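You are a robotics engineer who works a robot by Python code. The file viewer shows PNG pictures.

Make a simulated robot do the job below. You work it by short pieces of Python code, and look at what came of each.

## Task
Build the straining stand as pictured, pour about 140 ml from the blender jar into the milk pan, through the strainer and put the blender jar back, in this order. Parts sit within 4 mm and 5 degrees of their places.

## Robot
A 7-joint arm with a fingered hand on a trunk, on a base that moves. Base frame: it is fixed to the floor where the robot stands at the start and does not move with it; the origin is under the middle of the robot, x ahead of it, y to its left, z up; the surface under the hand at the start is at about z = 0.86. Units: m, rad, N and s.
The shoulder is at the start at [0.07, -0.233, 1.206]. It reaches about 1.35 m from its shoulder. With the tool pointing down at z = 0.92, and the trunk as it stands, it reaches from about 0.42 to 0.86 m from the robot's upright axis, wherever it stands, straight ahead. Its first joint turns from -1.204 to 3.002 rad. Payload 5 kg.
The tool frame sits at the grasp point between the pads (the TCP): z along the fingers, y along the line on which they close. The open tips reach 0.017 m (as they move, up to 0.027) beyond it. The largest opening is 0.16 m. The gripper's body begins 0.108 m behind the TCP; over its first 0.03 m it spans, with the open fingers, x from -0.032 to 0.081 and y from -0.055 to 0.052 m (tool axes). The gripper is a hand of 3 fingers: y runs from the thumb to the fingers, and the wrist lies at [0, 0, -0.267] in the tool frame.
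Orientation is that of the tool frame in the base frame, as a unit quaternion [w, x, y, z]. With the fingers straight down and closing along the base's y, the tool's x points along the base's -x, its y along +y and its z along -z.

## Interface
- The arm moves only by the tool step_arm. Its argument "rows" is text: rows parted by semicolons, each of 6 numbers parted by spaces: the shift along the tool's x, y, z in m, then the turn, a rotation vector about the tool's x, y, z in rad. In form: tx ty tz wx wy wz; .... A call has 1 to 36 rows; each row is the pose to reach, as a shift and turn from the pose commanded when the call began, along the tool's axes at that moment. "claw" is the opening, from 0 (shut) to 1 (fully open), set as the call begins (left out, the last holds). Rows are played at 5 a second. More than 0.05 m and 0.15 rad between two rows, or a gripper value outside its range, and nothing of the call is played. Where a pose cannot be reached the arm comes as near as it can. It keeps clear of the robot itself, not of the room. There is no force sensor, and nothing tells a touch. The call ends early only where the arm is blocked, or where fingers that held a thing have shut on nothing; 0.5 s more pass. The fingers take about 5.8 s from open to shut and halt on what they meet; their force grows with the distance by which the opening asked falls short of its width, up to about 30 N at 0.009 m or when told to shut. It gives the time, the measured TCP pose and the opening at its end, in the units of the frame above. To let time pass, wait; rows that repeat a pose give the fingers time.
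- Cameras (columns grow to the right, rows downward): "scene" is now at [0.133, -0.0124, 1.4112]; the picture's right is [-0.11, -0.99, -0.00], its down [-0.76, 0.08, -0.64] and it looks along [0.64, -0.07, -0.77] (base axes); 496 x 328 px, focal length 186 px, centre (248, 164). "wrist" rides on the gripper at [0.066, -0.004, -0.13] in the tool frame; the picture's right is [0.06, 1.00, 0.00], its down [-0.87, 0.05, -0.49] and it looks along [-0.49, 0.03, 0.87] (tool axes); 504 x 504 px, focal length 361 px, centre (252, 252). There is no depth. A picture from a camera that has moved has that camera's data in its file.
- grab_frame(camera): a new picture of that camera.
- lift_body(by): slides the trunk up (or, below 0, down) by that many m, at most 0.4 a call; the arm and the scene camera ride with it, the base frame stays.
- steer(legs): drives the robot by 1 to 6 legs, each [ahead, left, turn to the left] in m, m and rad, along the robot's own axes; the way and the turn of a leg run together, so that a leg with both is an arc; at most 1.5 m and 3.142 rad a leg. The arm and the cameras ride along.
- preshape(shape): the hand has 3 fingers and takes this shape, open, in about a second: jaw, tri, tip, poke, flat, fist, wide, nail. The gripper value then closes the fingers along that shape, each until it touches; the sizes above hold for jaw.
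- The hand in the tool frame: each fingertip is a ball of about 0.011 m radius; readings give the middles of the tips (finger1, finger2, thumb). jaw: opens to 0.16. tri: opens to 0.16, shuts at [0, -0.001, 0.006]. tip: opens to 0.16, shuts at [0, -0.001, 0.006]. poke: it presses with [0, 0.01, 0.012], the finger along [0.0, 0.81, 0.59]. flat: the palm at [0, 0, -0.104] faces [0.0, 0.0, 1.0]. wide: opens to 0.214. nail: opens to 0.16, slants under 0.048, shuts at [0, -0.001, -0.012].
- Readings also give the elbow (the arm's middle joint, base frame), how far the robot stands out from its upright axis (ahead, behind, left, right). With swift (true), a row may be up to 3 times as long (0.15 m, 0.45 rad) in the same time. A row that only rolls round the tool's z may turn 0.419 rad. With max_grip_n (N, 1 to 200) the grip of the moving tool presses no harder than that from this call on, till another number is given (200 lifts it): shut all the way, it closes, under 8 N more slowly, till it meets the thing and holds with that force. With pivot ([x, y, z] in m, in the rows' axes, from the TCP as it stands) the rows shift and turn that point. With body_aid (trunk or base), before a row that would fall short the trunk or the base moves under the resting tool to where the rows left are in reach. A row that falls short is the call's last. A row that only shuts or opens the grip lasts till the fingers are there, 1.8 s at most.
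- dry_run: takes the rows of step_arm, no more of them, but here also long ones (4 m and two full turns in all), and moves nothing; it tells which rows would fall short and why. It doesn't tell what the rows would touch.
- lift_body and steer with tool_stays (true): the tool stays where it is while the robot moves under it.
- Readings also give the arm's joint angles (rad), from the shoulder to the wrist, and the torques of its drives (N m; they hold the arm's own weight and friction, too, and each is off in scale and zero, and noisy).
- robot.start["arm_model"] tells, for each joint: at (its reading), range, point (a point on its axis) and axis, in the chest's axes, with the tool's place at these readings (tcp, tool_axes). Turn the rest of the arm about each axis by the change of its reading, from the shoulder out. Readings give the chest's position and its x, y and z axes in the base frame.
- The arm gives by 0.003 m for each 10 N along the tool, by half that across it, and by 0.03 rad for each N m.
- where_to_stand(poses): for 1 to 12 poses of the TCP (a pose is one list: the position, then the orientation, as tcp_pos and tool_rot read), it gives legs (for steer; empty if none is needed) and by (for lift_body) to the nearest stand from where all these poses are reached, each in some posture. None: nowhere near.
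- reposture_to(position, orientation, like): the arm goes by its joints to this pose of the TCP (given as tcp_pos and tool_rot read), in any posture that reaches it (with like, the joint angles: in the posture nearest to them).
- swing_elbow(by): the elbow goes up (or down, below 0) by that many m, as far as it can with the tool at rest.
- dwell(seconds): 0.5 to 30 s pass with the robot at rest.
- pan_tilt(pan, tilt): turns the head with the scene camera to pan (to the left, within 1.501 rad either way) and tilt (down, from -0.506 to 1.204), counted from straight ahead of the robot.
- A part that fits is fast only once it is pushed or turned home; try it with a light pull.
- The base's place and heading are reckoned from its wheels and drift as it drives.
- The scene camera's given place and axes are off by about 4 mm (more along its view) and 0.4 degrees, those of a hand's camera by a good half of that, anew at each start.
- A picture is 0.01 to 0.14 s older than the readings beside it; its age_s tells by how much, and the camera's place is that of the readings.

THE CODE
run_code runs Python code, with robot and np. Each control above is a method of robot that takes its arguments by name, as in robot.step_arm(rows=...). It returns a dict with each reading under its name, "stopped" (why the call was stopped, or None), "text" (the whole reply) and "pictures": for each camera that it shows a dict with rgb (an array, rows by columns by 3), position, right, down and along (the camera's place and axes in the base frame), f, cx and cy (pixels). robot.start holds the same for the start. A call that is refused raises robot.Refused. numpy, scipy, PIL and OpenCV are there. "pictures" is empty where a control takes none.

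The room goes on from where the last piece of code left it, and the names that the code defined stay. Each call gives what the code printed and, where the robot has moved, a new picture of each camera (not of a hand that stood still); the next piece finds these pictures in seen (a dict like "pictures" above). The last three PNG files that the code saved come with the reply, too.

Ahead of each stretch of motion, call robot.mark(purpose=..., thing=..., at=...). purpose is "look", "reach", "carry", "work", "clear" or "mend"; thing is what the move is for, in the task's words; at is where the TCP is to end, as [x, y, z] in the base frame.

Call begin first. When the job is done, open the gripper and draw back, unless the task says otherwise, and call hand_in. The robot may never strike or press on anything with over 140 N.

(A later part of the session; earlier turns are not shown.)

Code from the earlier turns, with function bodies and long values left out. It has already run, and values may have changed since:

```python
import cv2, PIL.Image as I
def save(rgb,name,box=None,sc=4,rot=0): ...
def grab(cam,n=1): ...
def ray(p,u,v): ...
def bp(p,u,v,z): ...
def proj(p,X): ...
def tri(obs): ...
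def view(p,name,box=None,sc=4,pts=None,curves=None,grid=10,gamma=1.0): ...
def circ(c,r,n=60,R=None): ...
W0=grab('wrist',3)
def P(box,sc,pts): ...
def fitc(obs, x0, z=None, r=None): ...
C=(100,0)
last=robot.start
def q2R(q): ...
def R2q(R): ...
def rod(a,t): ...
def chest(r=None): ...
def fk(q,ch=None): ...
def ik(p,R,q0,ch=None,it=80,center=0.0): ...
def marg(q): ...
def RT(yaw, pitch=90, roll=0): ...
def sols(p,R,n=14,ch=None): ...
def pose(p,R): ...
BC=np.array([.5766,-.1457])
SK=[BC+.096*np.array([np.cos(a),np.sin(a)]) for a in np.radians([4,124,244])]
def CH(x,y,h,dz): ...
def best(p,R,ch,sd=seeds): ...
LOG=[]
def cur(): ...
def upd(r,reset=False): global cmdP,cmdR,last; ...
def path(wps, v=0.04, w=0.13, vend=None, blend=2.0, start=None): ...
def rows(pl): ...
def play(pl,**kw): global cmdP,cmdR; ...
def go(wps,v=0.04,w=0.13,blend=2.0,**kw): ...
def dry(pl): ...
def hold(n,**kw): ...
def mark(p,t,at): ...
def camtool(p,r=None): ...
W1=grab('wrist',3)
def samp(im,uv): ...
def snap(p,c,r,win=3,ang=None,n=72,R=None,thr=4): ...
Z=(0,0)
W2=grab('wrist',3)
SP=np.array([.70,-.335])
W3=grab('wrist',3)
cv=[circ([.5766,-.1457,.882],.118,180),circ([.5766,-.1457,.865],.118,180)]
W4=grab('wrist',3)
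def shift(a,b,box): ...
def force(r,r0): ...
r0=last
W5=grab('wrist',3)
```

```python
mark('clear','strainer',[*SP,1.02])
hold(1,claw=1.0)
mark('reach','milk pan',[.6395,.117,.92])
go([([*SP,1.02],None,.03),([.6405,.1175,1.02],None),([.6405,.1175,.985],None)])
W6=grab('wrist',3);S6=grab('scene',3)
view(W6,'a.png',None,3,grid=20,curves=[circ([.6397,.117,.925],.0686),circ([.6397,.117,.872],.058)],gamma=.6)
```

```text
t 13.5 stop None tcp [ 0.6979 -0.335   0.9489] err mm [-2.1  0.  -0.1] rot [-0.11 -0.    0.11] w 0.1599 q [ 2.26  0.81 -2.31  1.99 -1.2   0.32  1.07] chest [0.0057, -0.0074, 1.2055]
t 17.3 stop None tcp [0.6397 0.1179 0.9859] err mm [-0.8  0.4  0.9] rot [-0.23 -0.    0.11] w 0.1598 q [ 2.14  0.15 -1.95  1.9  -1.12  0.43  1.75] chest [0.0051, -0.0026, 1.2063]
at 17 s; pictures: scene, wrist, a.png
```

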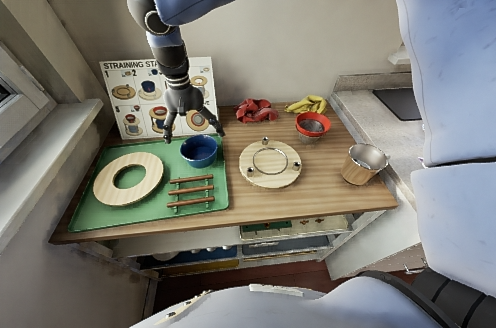

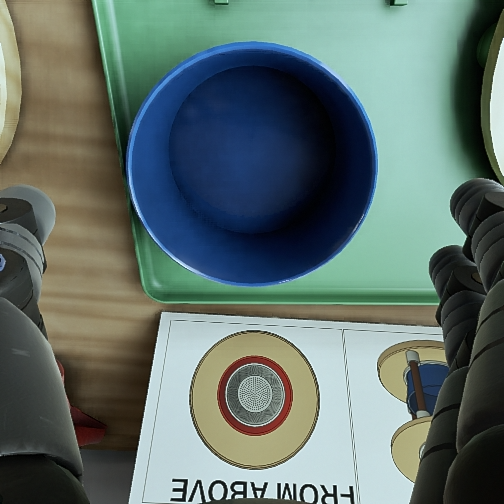

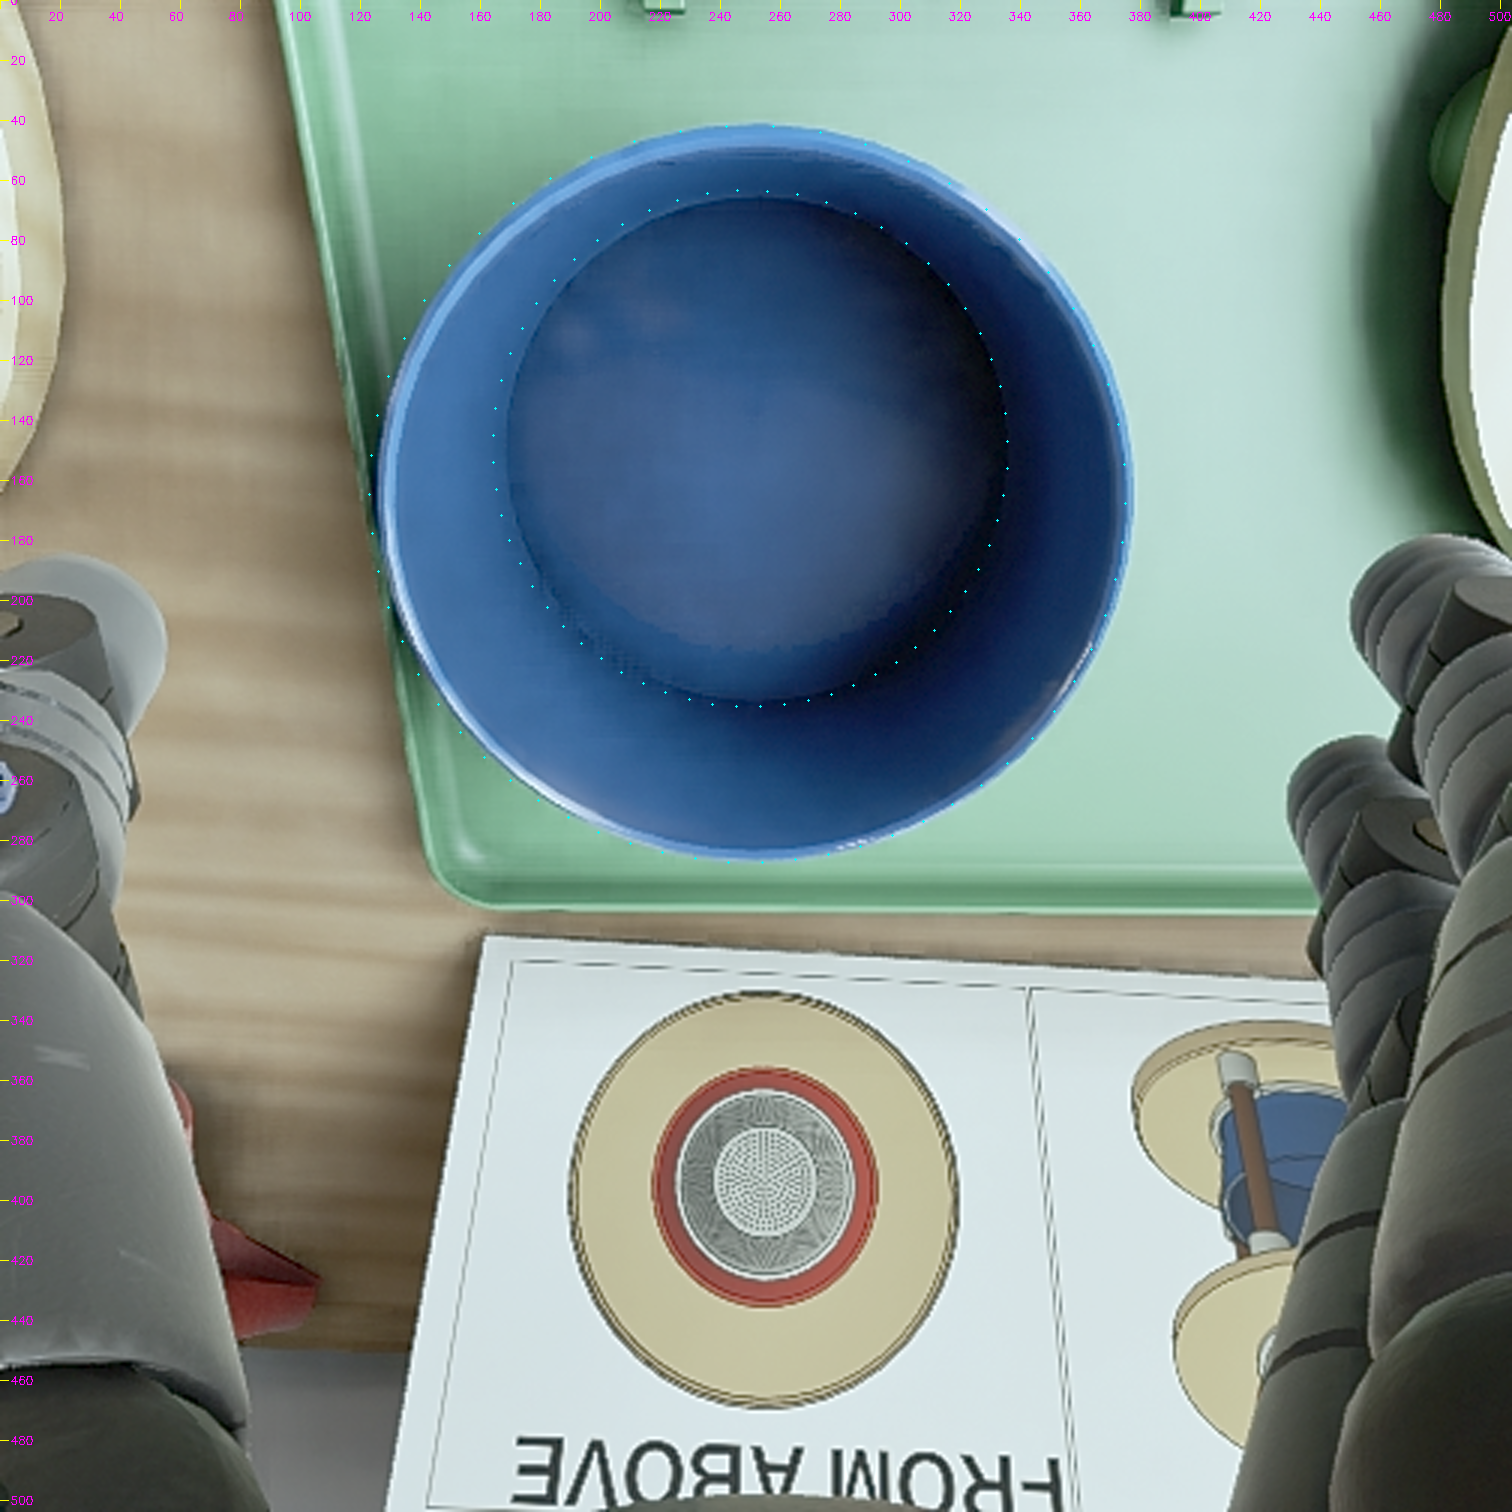

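```python
print(fitc([(W6,snap(W6,[.6397,.118,.925],.0683,3))],[.64,.118,.925,.068],z=.925),fitc([(W6,snap(W6,[.6397,.118,.872],.0563,3,thr=1.5))],[.64,.118,.925,.068],z=.872))
go([([.6405,.1175,.917],None,.025)])
hold(1,claw=.72,max_grip_n=18)
print(last['fingertips'],last['joint torques'])
W7=grab('wrist',3)
print(fitc([(W7,snap(W7,[.6397,.118,.925],.0683,6,ang=[(-60,60),(120,240)]))],[.64,.118,.925,.068],z=.925))
```

```text
(array([0.6394, 0.1184, 0.925 , 0.0679]), np.float64(0.8907871780818509)) (array([0.6395, 0.1185, 0.872 , 0.0566]), np.float64(0.8419391730341432))
t 18.8 stop None tcp [0.6376 0.1219 0.9222] err mm [-2.9  4.4  5.2] rot [2.06 0.11 0.46] w 0.1598 q [ 2.05  0.15 -1.99  1.92 -1.06  0.33  1.75] chest [0.005, -0.0025, 1.2057]
t 21.4 stop None tcp [0.6383 0.1184 0.9175] err mm [-2.2  0.9  0.5] rot [-0.11 -0.11  0.  ] w 0.1199 q [ 2.06  0.13 -2.    1.91 -1.08  0.33  1.76] chest [0.0053, -0.0024, 1.2047]
[[0.0144, 0.0708, 0.0061], [-0.0149, 0.0709, 0.0059], [0.0003, -0.0698, 0.0048]] [47.63, 6.0, 14.87, -4.75, -0.11, -0.46, -0.01]
(array([0.6407, 0.1149, 0.925 , 0.0671]), np.float64(3.6944796417754047))
at 22 s; pictures: scene, wrist
```

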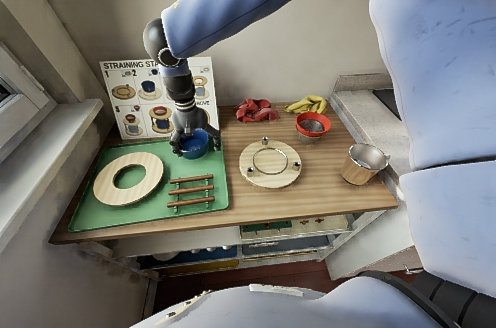

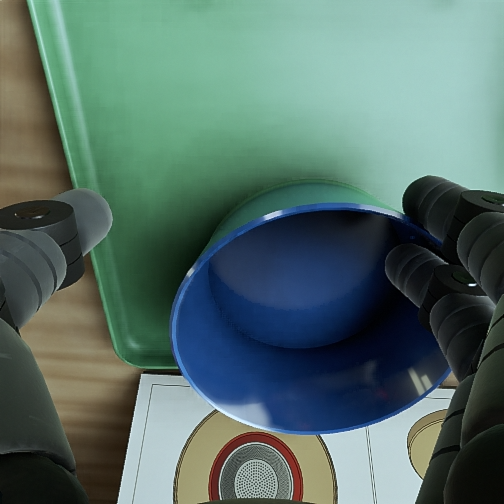

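```python
print(LOG[-2]['text']);print(LOG[-1]['text']);print(force(LOG[-2],LOG[-3]),force(LOG[-1],LOG[-3]))
W7=grab('wrist',3);S7=grab('scene',4)
view(W7,'a.png',None,3,grid=20,gamma=.6)
view(S7,'b.png',(150,90,240,180),12,gamma=.6)
view(S6,'c.png',(150,90,240,180),12,gamma=.6)
```

```text
clock: 18.8
tcp_pos: [0.6376, 0.1219, 0.9222]
tool_rot: [-0.001, -0.004, 1.0, 0.018]
gripper_width: 0.1598
shape: jaw
fingertips: [[0.0153, 0.103, -0.0001], [-0.0149, 0.0904, 0.0055], [0.0004, -0.092, 0.0049]]
joint angles: [2.053, 0.152, -1.988, 1.922, -1.058, 0.326, 1.754]
joint torques: [40.54, 3.71, 7.39, -3.45, -2.53, -0.66, 0.49]
elbow: [0.5733, -0.2808, 1.4539]
joints allow a turn about the tool's z of: [1.222, -4.887]
trunk travel left (down, up): [-0.596, 0.344]
robot x, y, heading: [0.001, 0.0011, 0.006]
stands out: [0.693, 0.28, 0.28, 0.374]
chest position: [0.005, -0.0025, 1.2057]
chest axes: [[1.0, 0.0001, -0.0038], [-0.0001, 1.0, 0.0017], [0.0038, -0.0017, 1.0]]
head pan, tilt: [-0.106, 0.869]
clock: 21.4
tcp_pos: [0.6383, 0.1184, 0.9175]
tool_rot: [0.001, 0.0, 1.0, -0.001]
gripper_width: 0.1199
shape: jaw
fingertips: [[0.0144, 0.0708, 0.0061], [-0.0149, 0.0709, 0.0059], [0.0003, -0.0698, 0.0048]]
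joint angles: [2.056, 0.127, -1.997, 1.913, -1.08, 0.332, 1.765]
joint torques: [47.63, 6.0, 14.87, -4.75, -0.11, -0.46, -0.01]
elbow: [0.5731, -0.27, 1.4516]
joints allow a turn about the tool's z of: [1.222, -4.887]
trunk travel left (down, up): [-0.596, 0.344]
robot x, y, heading: [0.001, 0.0011, 0.006]
stands out: [0.693, 0.28, 0.28, 0.361]
chest position: [0.0053, -0.0024, 1.2047]
chest axes: [[1.0, 0.0, -0.0046], [0.0, 1.0, 0.0016], [0.0046, -0.0016, 1.0]]
head pan, tilt: [-0.106, 0.869]
[-1.   6.4 13.5] [0.8 1.3 0.3]
at 22 s; pictures: a.png, b.png, c.png
```

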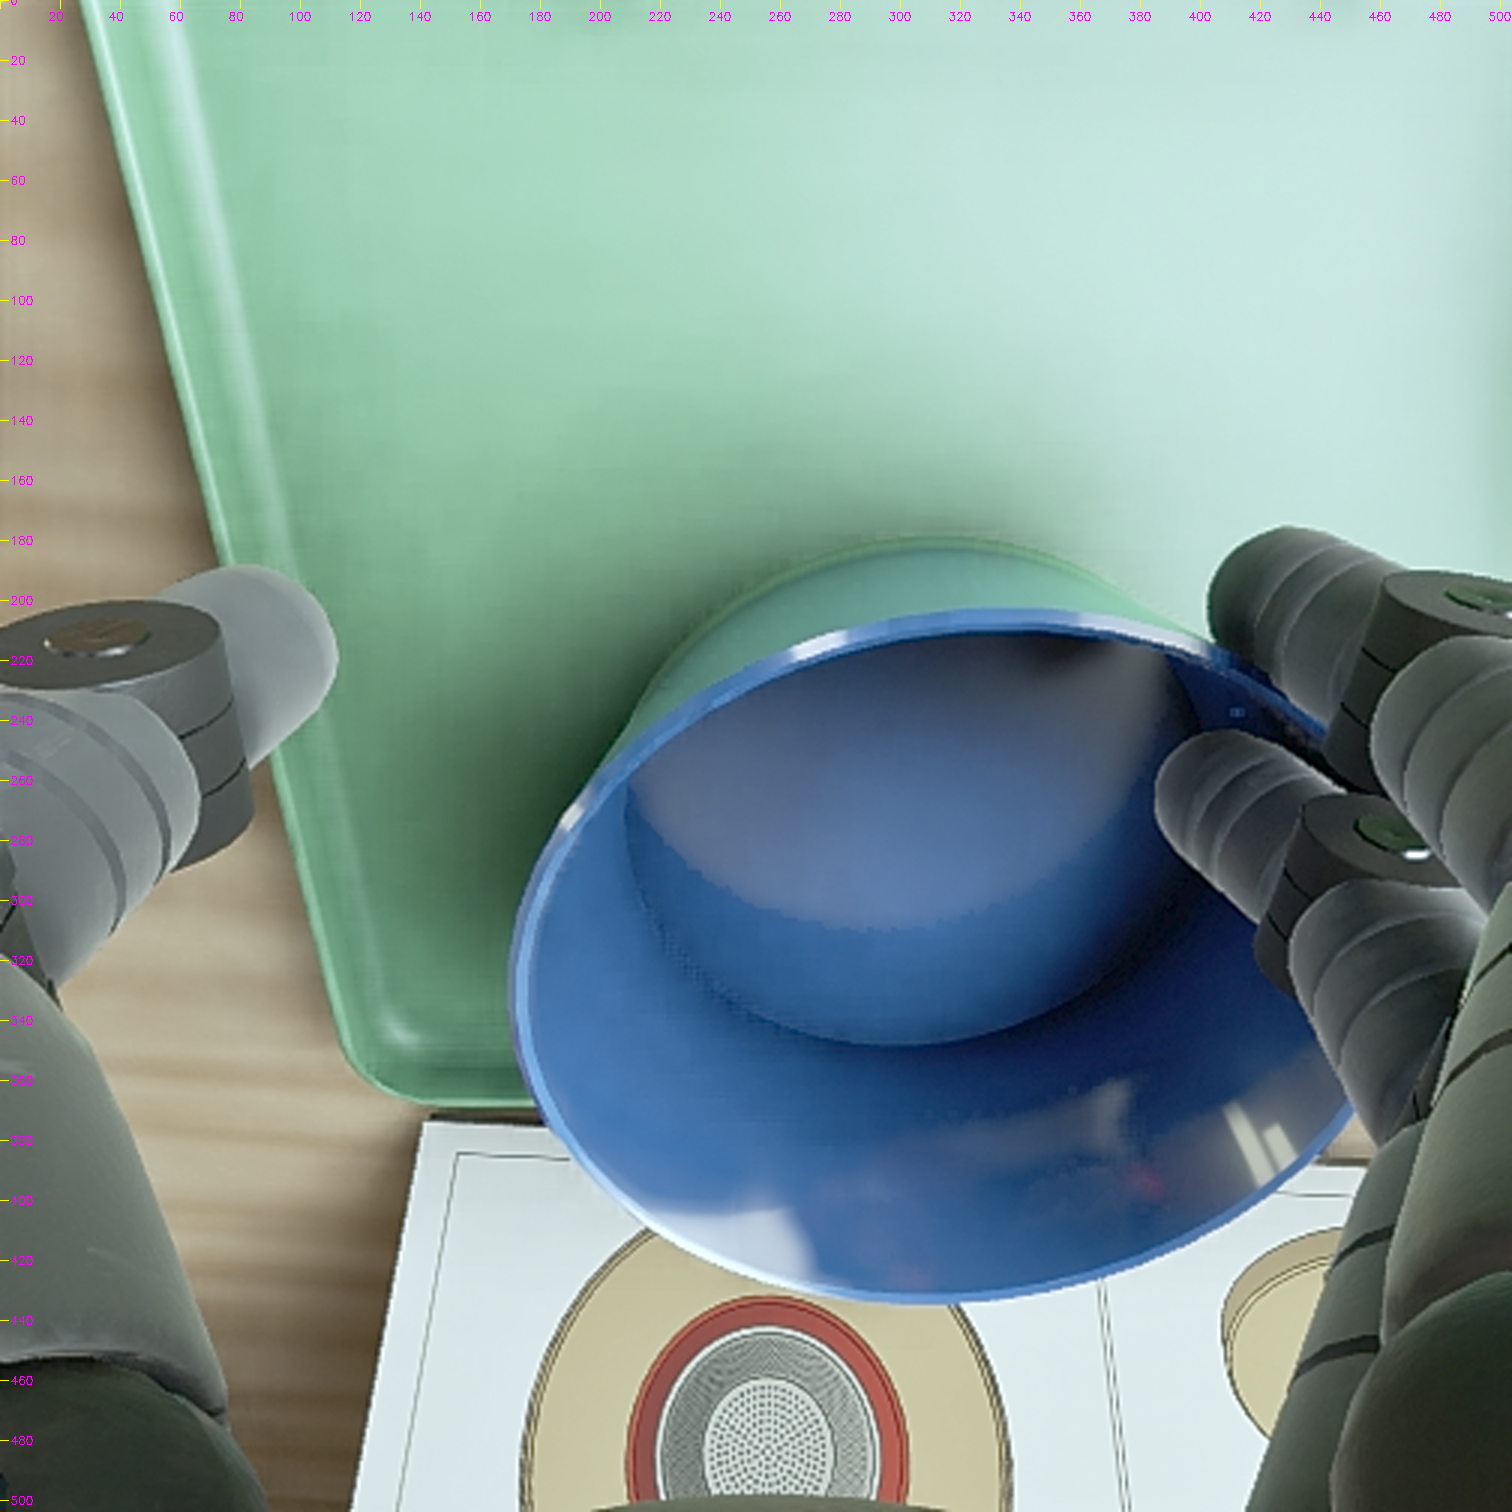

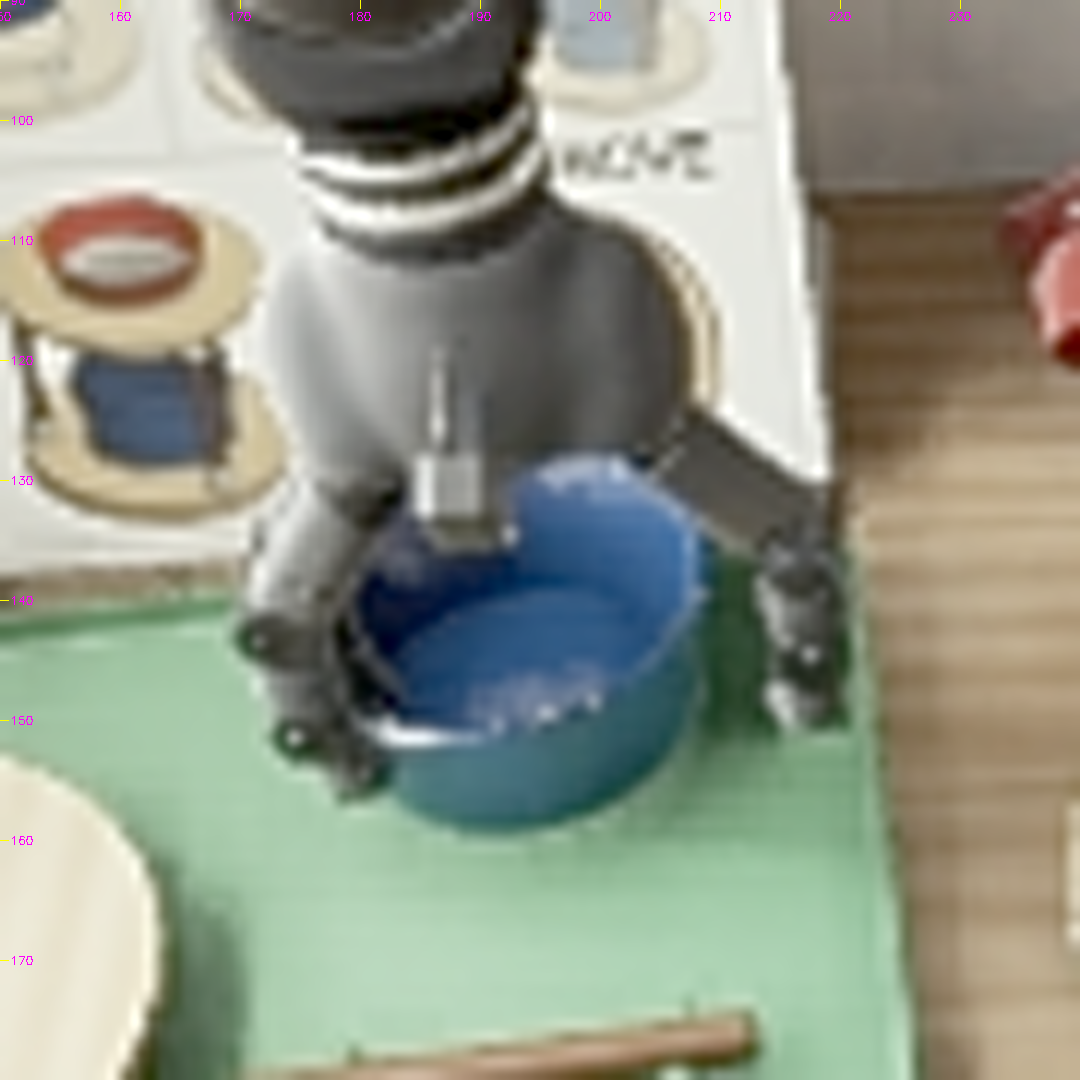

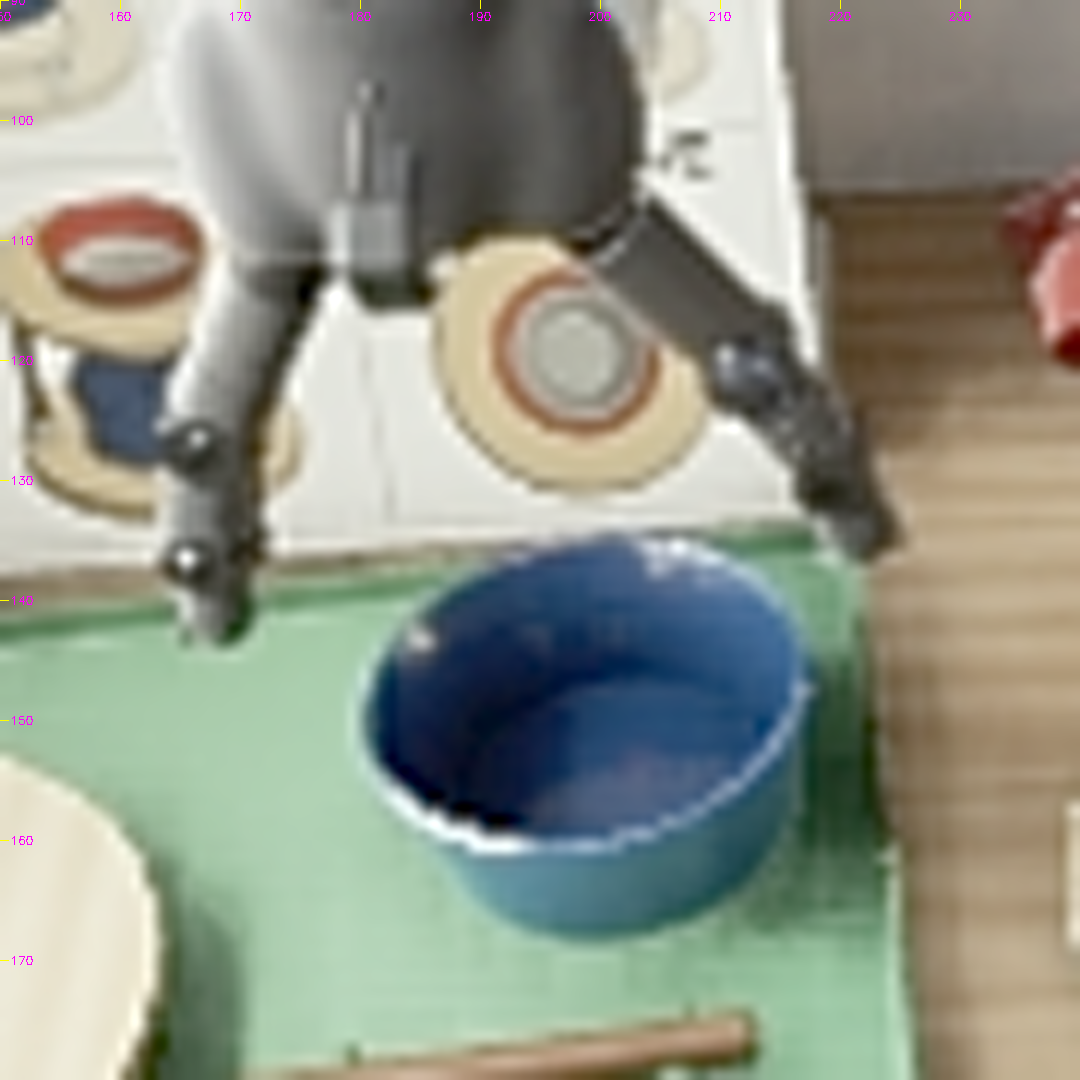

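```python
Wd=LOG[-2]['pictures']['wrist'];Sd=LOG[-2]['pictures']['scene']
view(Wd,'a.png',None,3,grid=20,gamma=.6,curves=[circ([.6394,.1184,.925],.0679)])
view(Sd,'b.png',(150,90,240,180),12,gamma=.6,curves=[circ([.6394,.1184,.925],.0679)])
rim7=P(Z,3,[(509,990),(560,820),(700,692),(1000,607),(1200,637),(1300,1165),(1150,1260),(940,1304),(750,1265),(600,1170)])
print(fitc([(W7,rim7)],[.68,.15,.925,.068],z=.925),fitc([(W7,rim7),(S7,P((150,90),12,[(590,453),(702,560),(600,708),(450,745),(370,722)]))],[.68,.15,.925,.068]))
for z in (.92,.925,.93,.935,.94):
    print(fitc([(W7,rim7)],[.68,.15,.925,.068],z=z),fitc([(W6,snap(W6,[.6397,.118,.925],.0683,3))],[.64,.118,.925,.068],z=z))
```

```text
Traceback (most recent call last):
  File "code18", line 2, in <module>
    Wd=LOG[-2]['pictures']['wrist'];Sd=LOG[-2]['pictures']['scene']
       ~~~~~~~~~~~~~~~~~~~^^^^^^^^^
KeyError: 'wrist'
at 22 s; pictures: none, as the robot has not moved
```

```python
print(LOG[-2]['pictures'].keys())
rim7=P(Z,3,[(509,990),(560,820),(700,692),(1000,607),(1200,637),(1300,1165),(1150,1260),(940,1304),(750,1265),(600,1170)])
print(fitc([(W7,rim7),(S7,P((150,90),12,[(590,453),(702,560),(600,708),(450,745),(370,722)]))],[.68,.15,.925,.068]))
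rim6=snap(W6,[.6397,.118,.925],.0683,3)
for z in (.92,.925,.93,.935,.94):
    print(fitc([(W7,rim7)],[.68,.15,.925,.068],z=z),fitc([(W6,rim6)],[.64,.118,.925,.068],z=z))
print('card corner',tri([(W0,*P(C,4,[(953,689)])[0]),(W1,540/3,780/3),(W2,469/3,1016/3),(W6,484/3,935/3),(W7,423/3,1121/3)]))
def tipsW(r):
    return np.array(r['tcp_pos'])+np.array(r['fingertips'])@q2R(r['tool_rot']).T
def ball(p,c,r=.011):
    d=c-p['position'];d/=np.linalg.norm(d);a=np.cross(d,p['right']);a/=np.linalg.norm(a);return circ(c,r,40,np.stack([a,np.cross(d,a),d],1))
c7=fitc([(W7,rim7)],[.68,.15,.925,.068],z=.925)[0]
view(W7,'a.png',None,3,grid=20,gamma=.6,curves=[circ(c7[:3],c7[3])]+[ball(W7,c) for c in tipsW(last)])
print(camtool(W7))
```

```text
dict_keys([])
(array([0.6879, 0.1524, 0.9241, 0.0682]), np.float64(1.3253762411399006))
(array([0.6918, 0.1537, 0.92  , 0.0705]), np.float64(1.582297900161108)) (array([0.6411, 0.1185, 0.92  , 0.0697]), np.float64(0.8907871780818567))
(array([0.6871, 0.1522, 0.925 , 0.0677]), np.float64(1.582297900161114)) (array([0.6394, 0.1184, 0.925 , 0.0679]), np.float64(0.8907871780818509))
(array([0.6825, 0.1506, 0.93  , 0.065 ]), np.float64(1.5822979001611182)) (array([0.6376, 0.1184, 0.93  , 0.0662]), np.float64(0.8907871780818616))
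(array([0.6778, 0.1491, 0.935 , 0.0622]), np.float64(1.5822979001613025)) (array([0.6359, 0.1183, 0.935 , 0.0644]), np.float64(0.8907871780818559))
(array([0.6732, 0.1476, 0.94  , 0.0595]), np.float64(1.5822979001610908)) (array([0.6342, 0.1182, 0.94  , 0.0626]), np.float64(0.8907871780818671))
card corner (array([0.7788, 0.0476, 0.8696]), [array([0.33, 0.46]), array([0.42, 0.02]), array([-0.73, -3.03]), array([-0.49,  0.86]), array([0.07, 1.38])])
(array([ 0.0654, -0.0043, -0.1307]), array([[ 0.0601, -0.8685, -0.4921],
       [ 0.9982,  0.0528,  0.0287],
       [ 0.0011, -0.4929,  0.8701]]))
at 22 s; pictures: a.png
```

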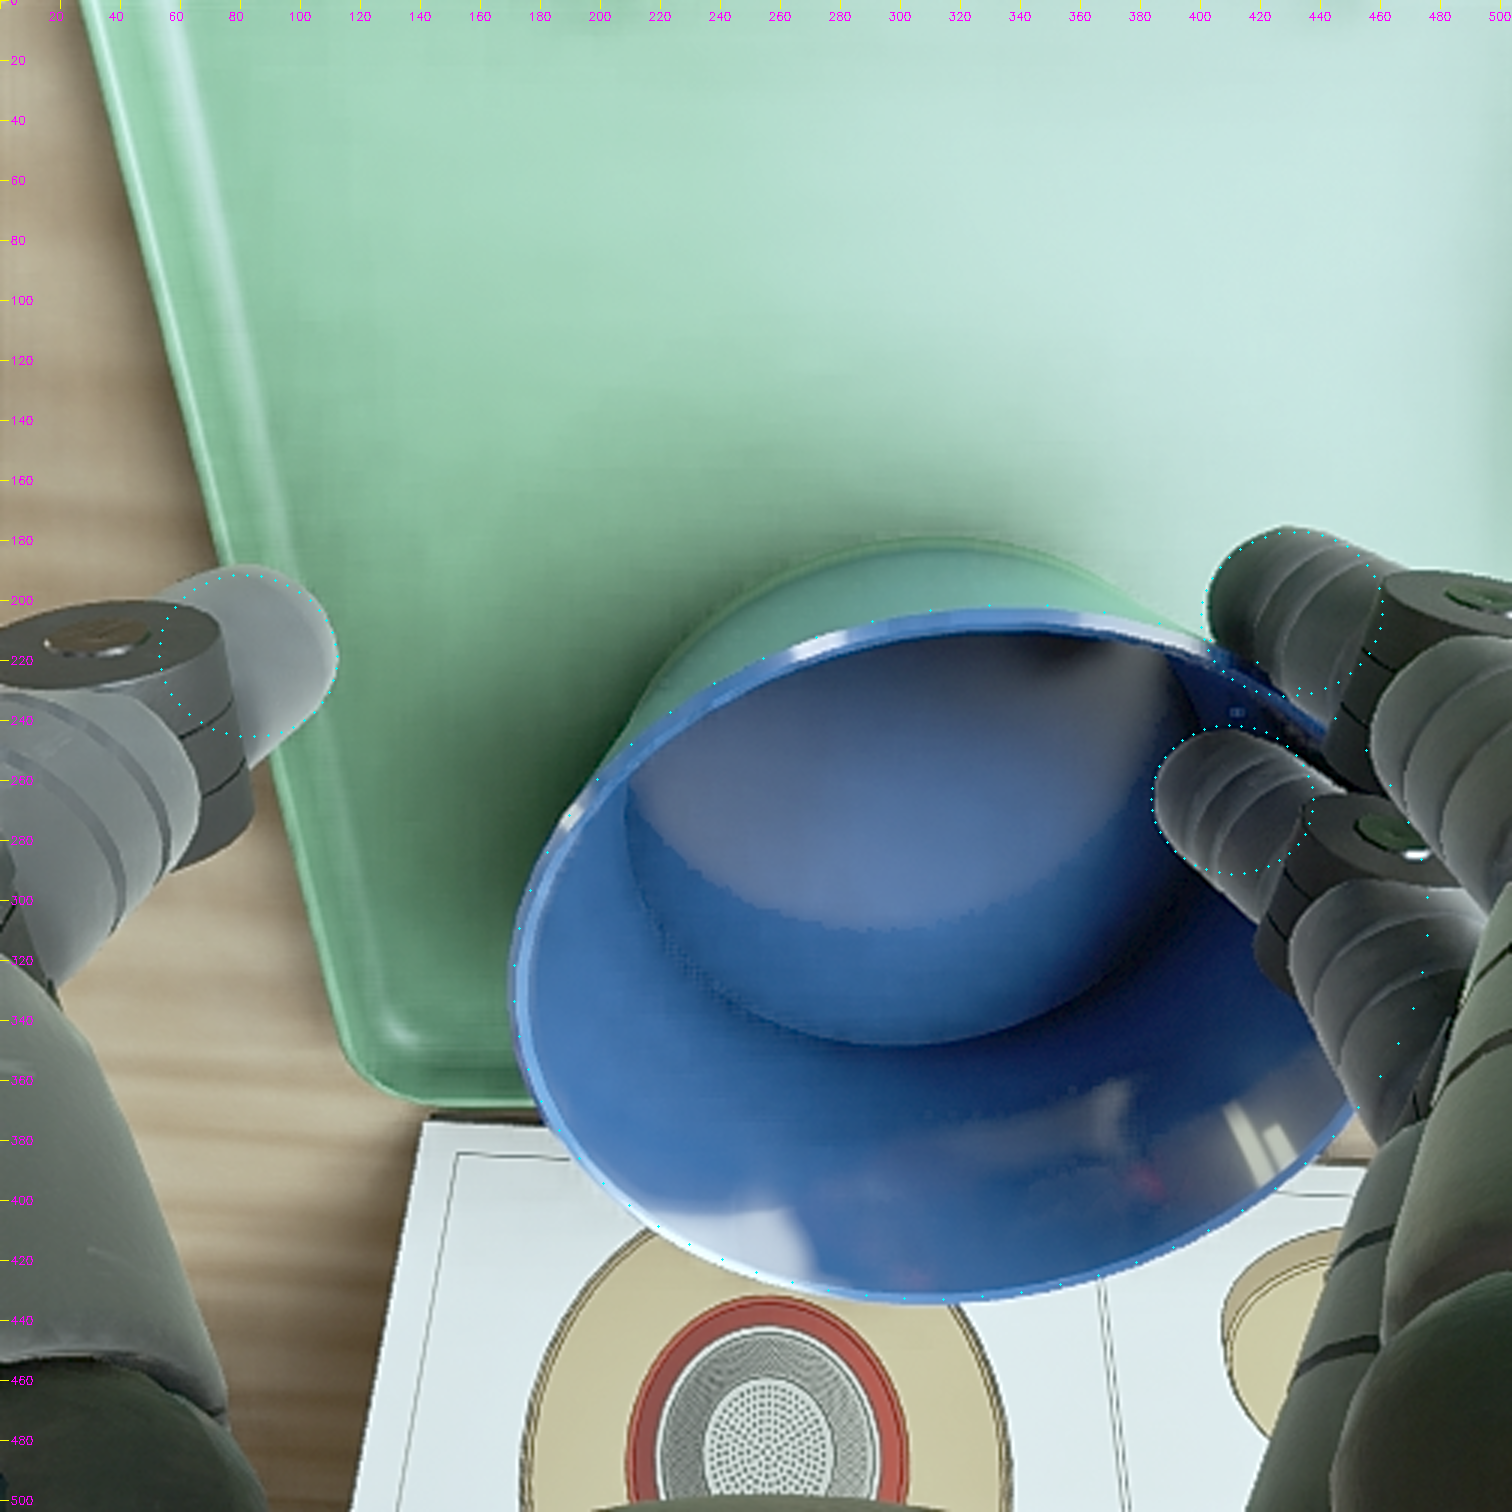

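```python
mark('mend','milk pan',[.687,.152,.965])
go([([.6405,.1175,.93],None,.01),([.6405,.1175,.965],None,.025)],blend=1)
go([([.688,.152,.965],None,.015)],claw=1.0)
W8=grab('wrist',3);S8=grab('scene',3)
c8=fitc([(W8,snap(W8,[.687,.152,.925],.0679,8))],[.68,.15,.925,.068],z=.925);print(c8,last['fingertips'])
view(W8,'a.png',None,3,grid=20,gamma=.6,curves=[circ(c8[0][:3],c8[0][3])])
```

```text
t 22.8 stop None tcp [0.6401 0.1179 0.9635] err mm [-0.4  0.4 -1.5] rot [-0.   -0.11  0.11] w 0.1146 q [ 2.11  0.14 -1.96  1.91 -1.11  0.4   1.76] chest [0.0052, -0.0024, 1.2044]
t 24.4 stop None tcp [0.6859 0.1521 0.9667] err mm [-2.1  0.1  1.7] rot [ 0.   -0.    0.11] w 0.1599 q [ 2.1   0.07 -1.99  1.75 -1.11  0.44  1.68] chest [0.0055, -0.0022, 1.2049]
(array([0.6897, 0.1515, 0.925 , 0.0676]), np.float64(1.6063811074000842)) [[0.0157, 0.0906, 0.0061], [-0.0157, 0.0907, 0.0068], [0.0001, -0.0924, 0.0051]]
at 24 s; pictures: scene, wrist, a.png
```

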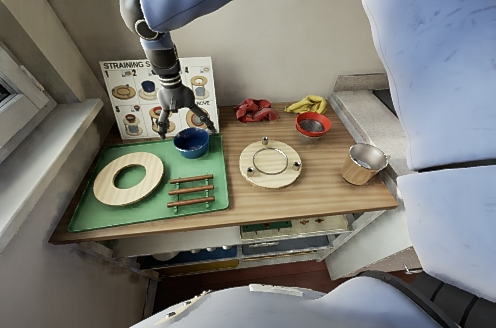

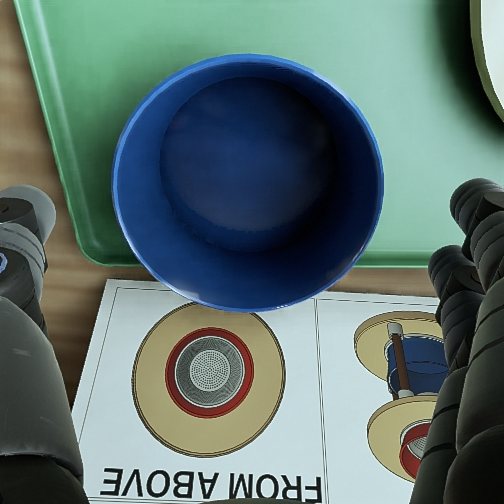

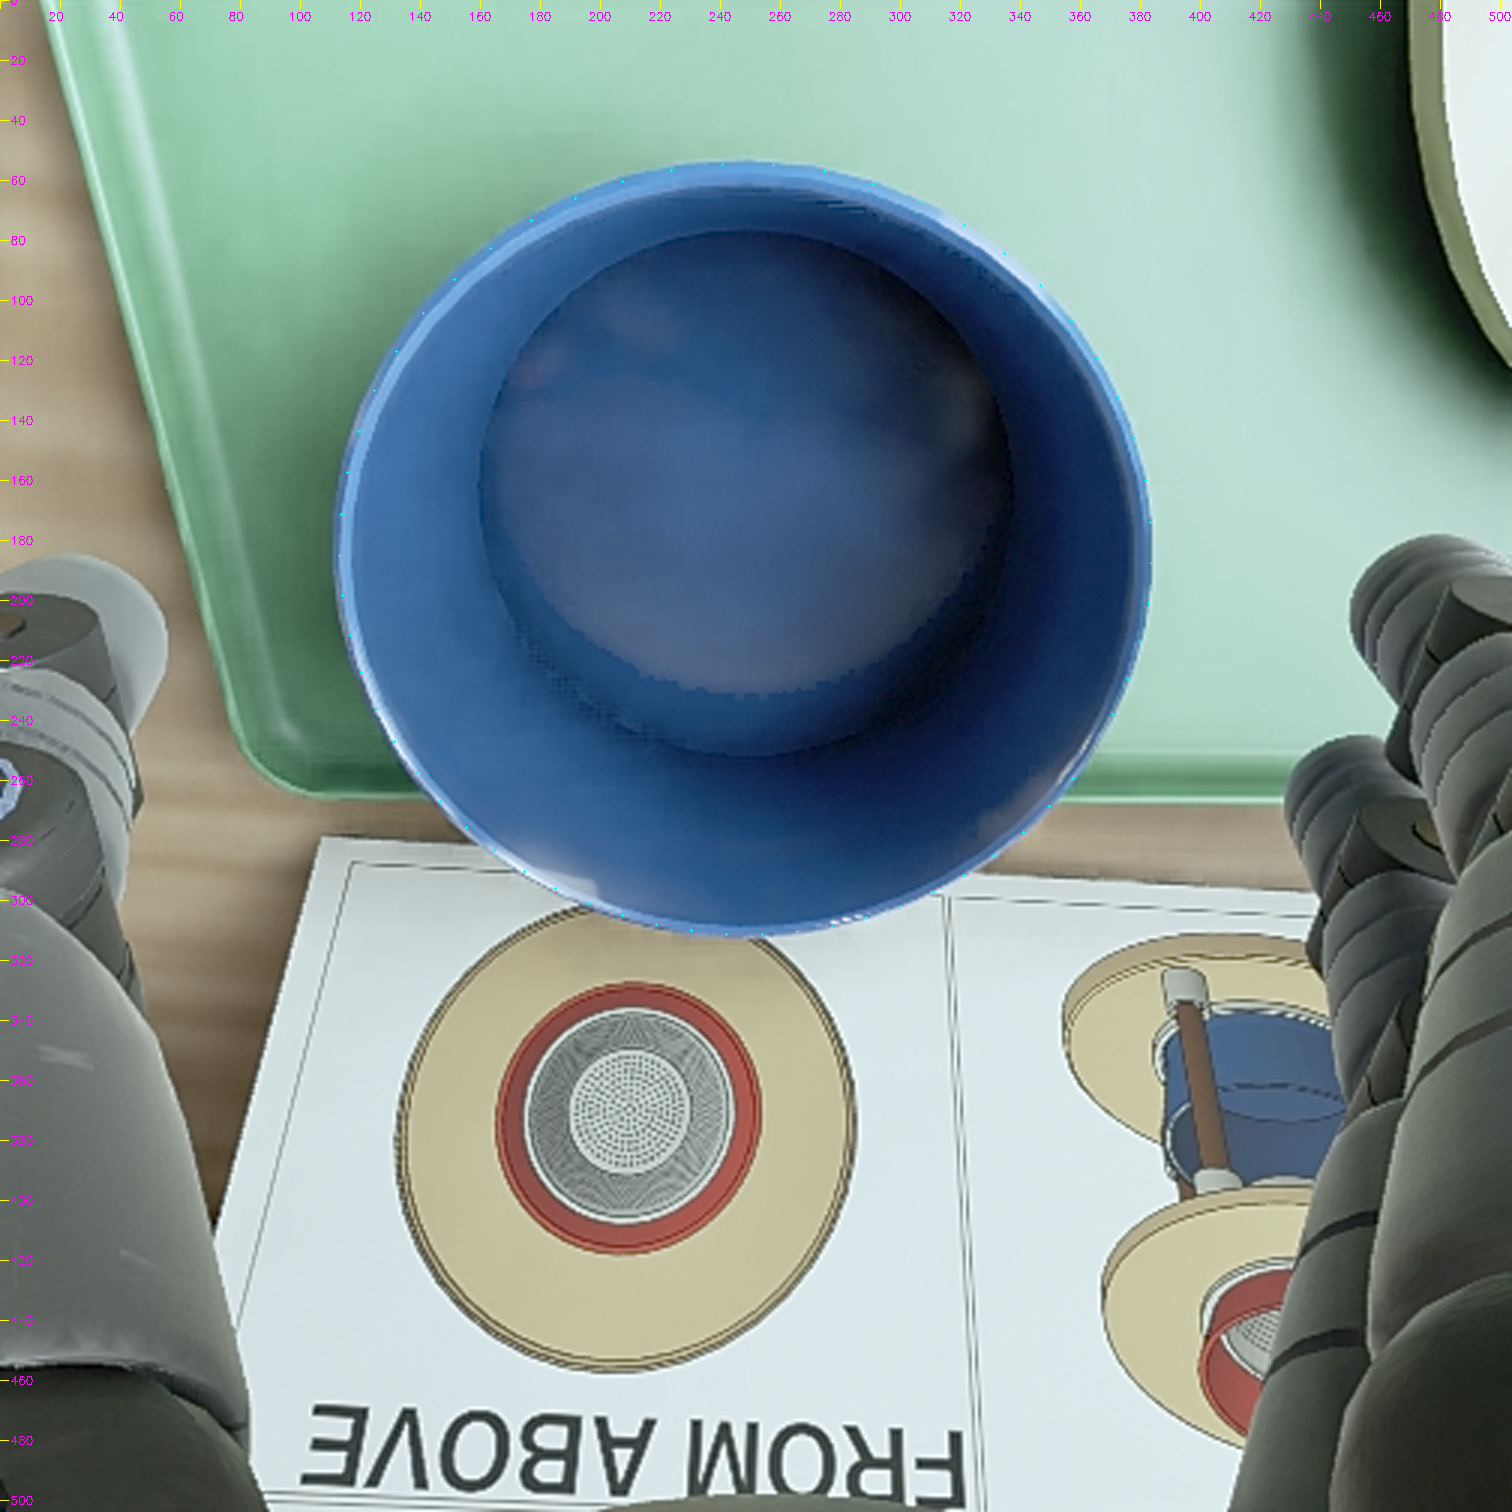

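```python
mark('reach','milk pan',[.69,.1515,.918])
r0=last
go([([.6905,.1515,.918],None,.015)])
print(last['fingertips'],force(last,r0))
W9=grab('wrist',1)
c9=fitc([(W9,snap(W9,[.6897,.1515,.925],.0679,8,ang=[(-60,60),(120,240)]))],[.68,.15,.925,.068],z=.925);print(c9)
ok=np.abs(np.abs(np.array(last['fingertips'])[:,1])-.091).max()<.003 and np.linalg.norm(c9[0][:2]-[.6897,.1515])<.004 and c9[1]<4
if ok:
    hold(1,claw=.72,max_grip_n=18);print(last['fingertips'],force(last,r0))
    W10=grab('wrist',3)
    c10=fitc([(W10,snap(W10,[.6897,.1515,.925],.0679,8,ang=[(-60,60),(120,240)]))],[.68,.15,.925,.068],z=.925);print(c10)
    view(W10,'a.png',None,3,grid=20,gamma=.6,curves=[circ(c10[0][:3],c10[0][3])])
```

```text
t 26.1 stop None tcp [0.6917 0.1516 0.919 ] err mm [1.2 0.1 1. ] rot [ 0.   -0.    0.11] w 0.1599 q [ 2.04  0.06 -2.02  1.75 -1.08  0.38  1.68] chest [0.0057, -0.0022, 1.2044]
[[0.0157, 0.0906, 0.0061], [-0.0157, 0.0907, 0.0068], [0.0001, -0.0924, 0.0051]] [ 1.2 -0.6 -3.3]
(array([0.6904, 0.151 , 0.925 , 0.0677]), np.float64(2.797511089184327))
t 27.4 stop None tcp [0.6915 0.1516 0.9192] err mm [1.  0.1 1.2] rot [ 0.   -0.    0.11] w 0.1296 q [ 2.04  0.06 -2.02  1.75 -1.08  0.38  1.68] chest [0.0056, -0.0021, 1.2044]
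[[0.0157, 0.0735, 0.0071], [-0.0149, 0.074, 0.0069], [0.0, -0.0772, 0.0063]] [ 0.9 -1.1 -0.7]
(array([0.6899, 0.1518, 0.925 , 0.068 ]), np.float64(1.805296924459556))
at 27 s; pictures: scene, wrist, a.png
```

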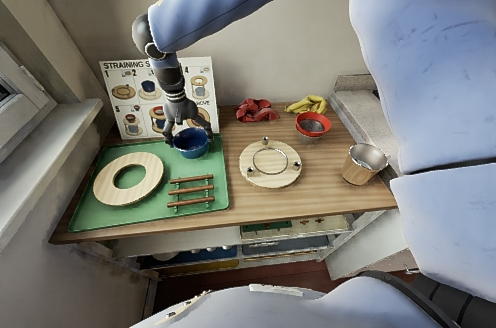

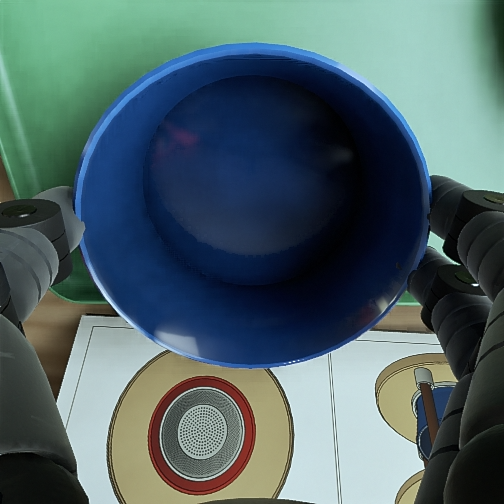

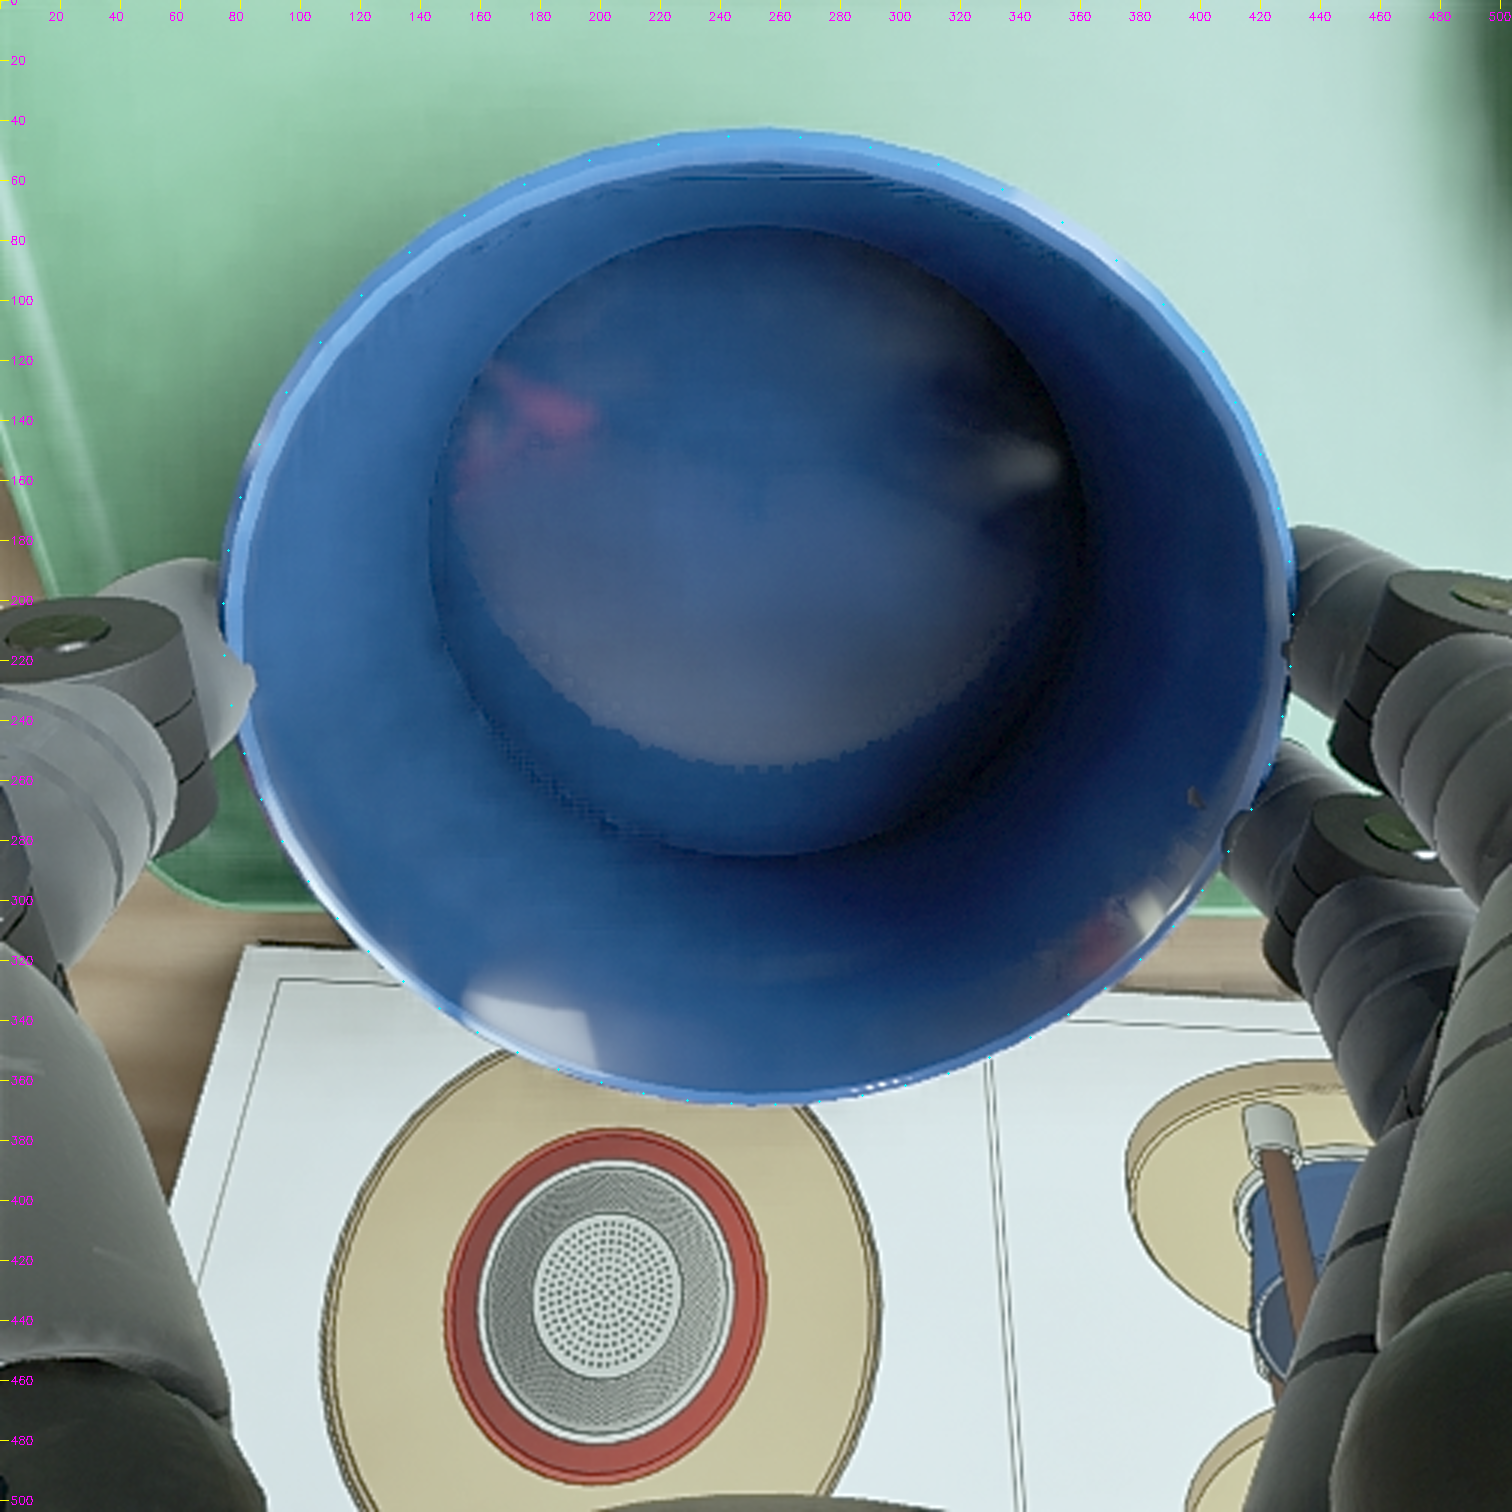

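```python
mark('carry','milk pan',[.577,-.145,.934])
go([([.6905,.1515,.985],None,.025),([.5775,-.145,.985],None),([.5775,-.145,.952],None,.02)])
W11=grab('wrist',3);S11=grab('scene',3)
dz=W11['position']-W10['position']
print(fitc([(W11,snap(W11,c10[0][:3]+dz,.0679,8,ang=[(-60,60),(120,240)]))],[.58,-.15,.925,.068],z=.925+dz[2]),c10[0][:3]+dz)
print(fitc([(W11,snap(W11,[*BC,.882],.118,6,ang=[(-55,-15),(20,55),(100,115),(245,260)]))],[.58,-.15,.925,.118],z=.882))
view(W11,'a.png',None,3,grid=20,gamma=.8,curves=[circ([*BC,.882],.118)]+[circ([*s,.91],.0125,20) for s in SK])
view(S11,'b.png',(220,110,320,200),10,gamma=.8)
```

```text
t 30.8 stop None tcp [ 0.5773 -0.1459  0.9518] err mm [-0.2 -0.9 -0.2] rot [ 0. -0.  0.] w 0.1286 q [ 2.21  0.61 -2.11  2.28 -1.13  0.29  1.6 ] chest [0.0053, -0.0045, 1.2053]
(array([ 0.5761, -0.1448,  0.9589,  0.0674]), np.float64(1.9889459405999184)) [ 0.5769 -0.1452  0.9589]
(array([ 0.5793, -0.1465,  0.882 ,  0.118 ]), np.float64(1.8747779682143035))
at 31 s; pictures: scene, wrist, a.png, b.png
```

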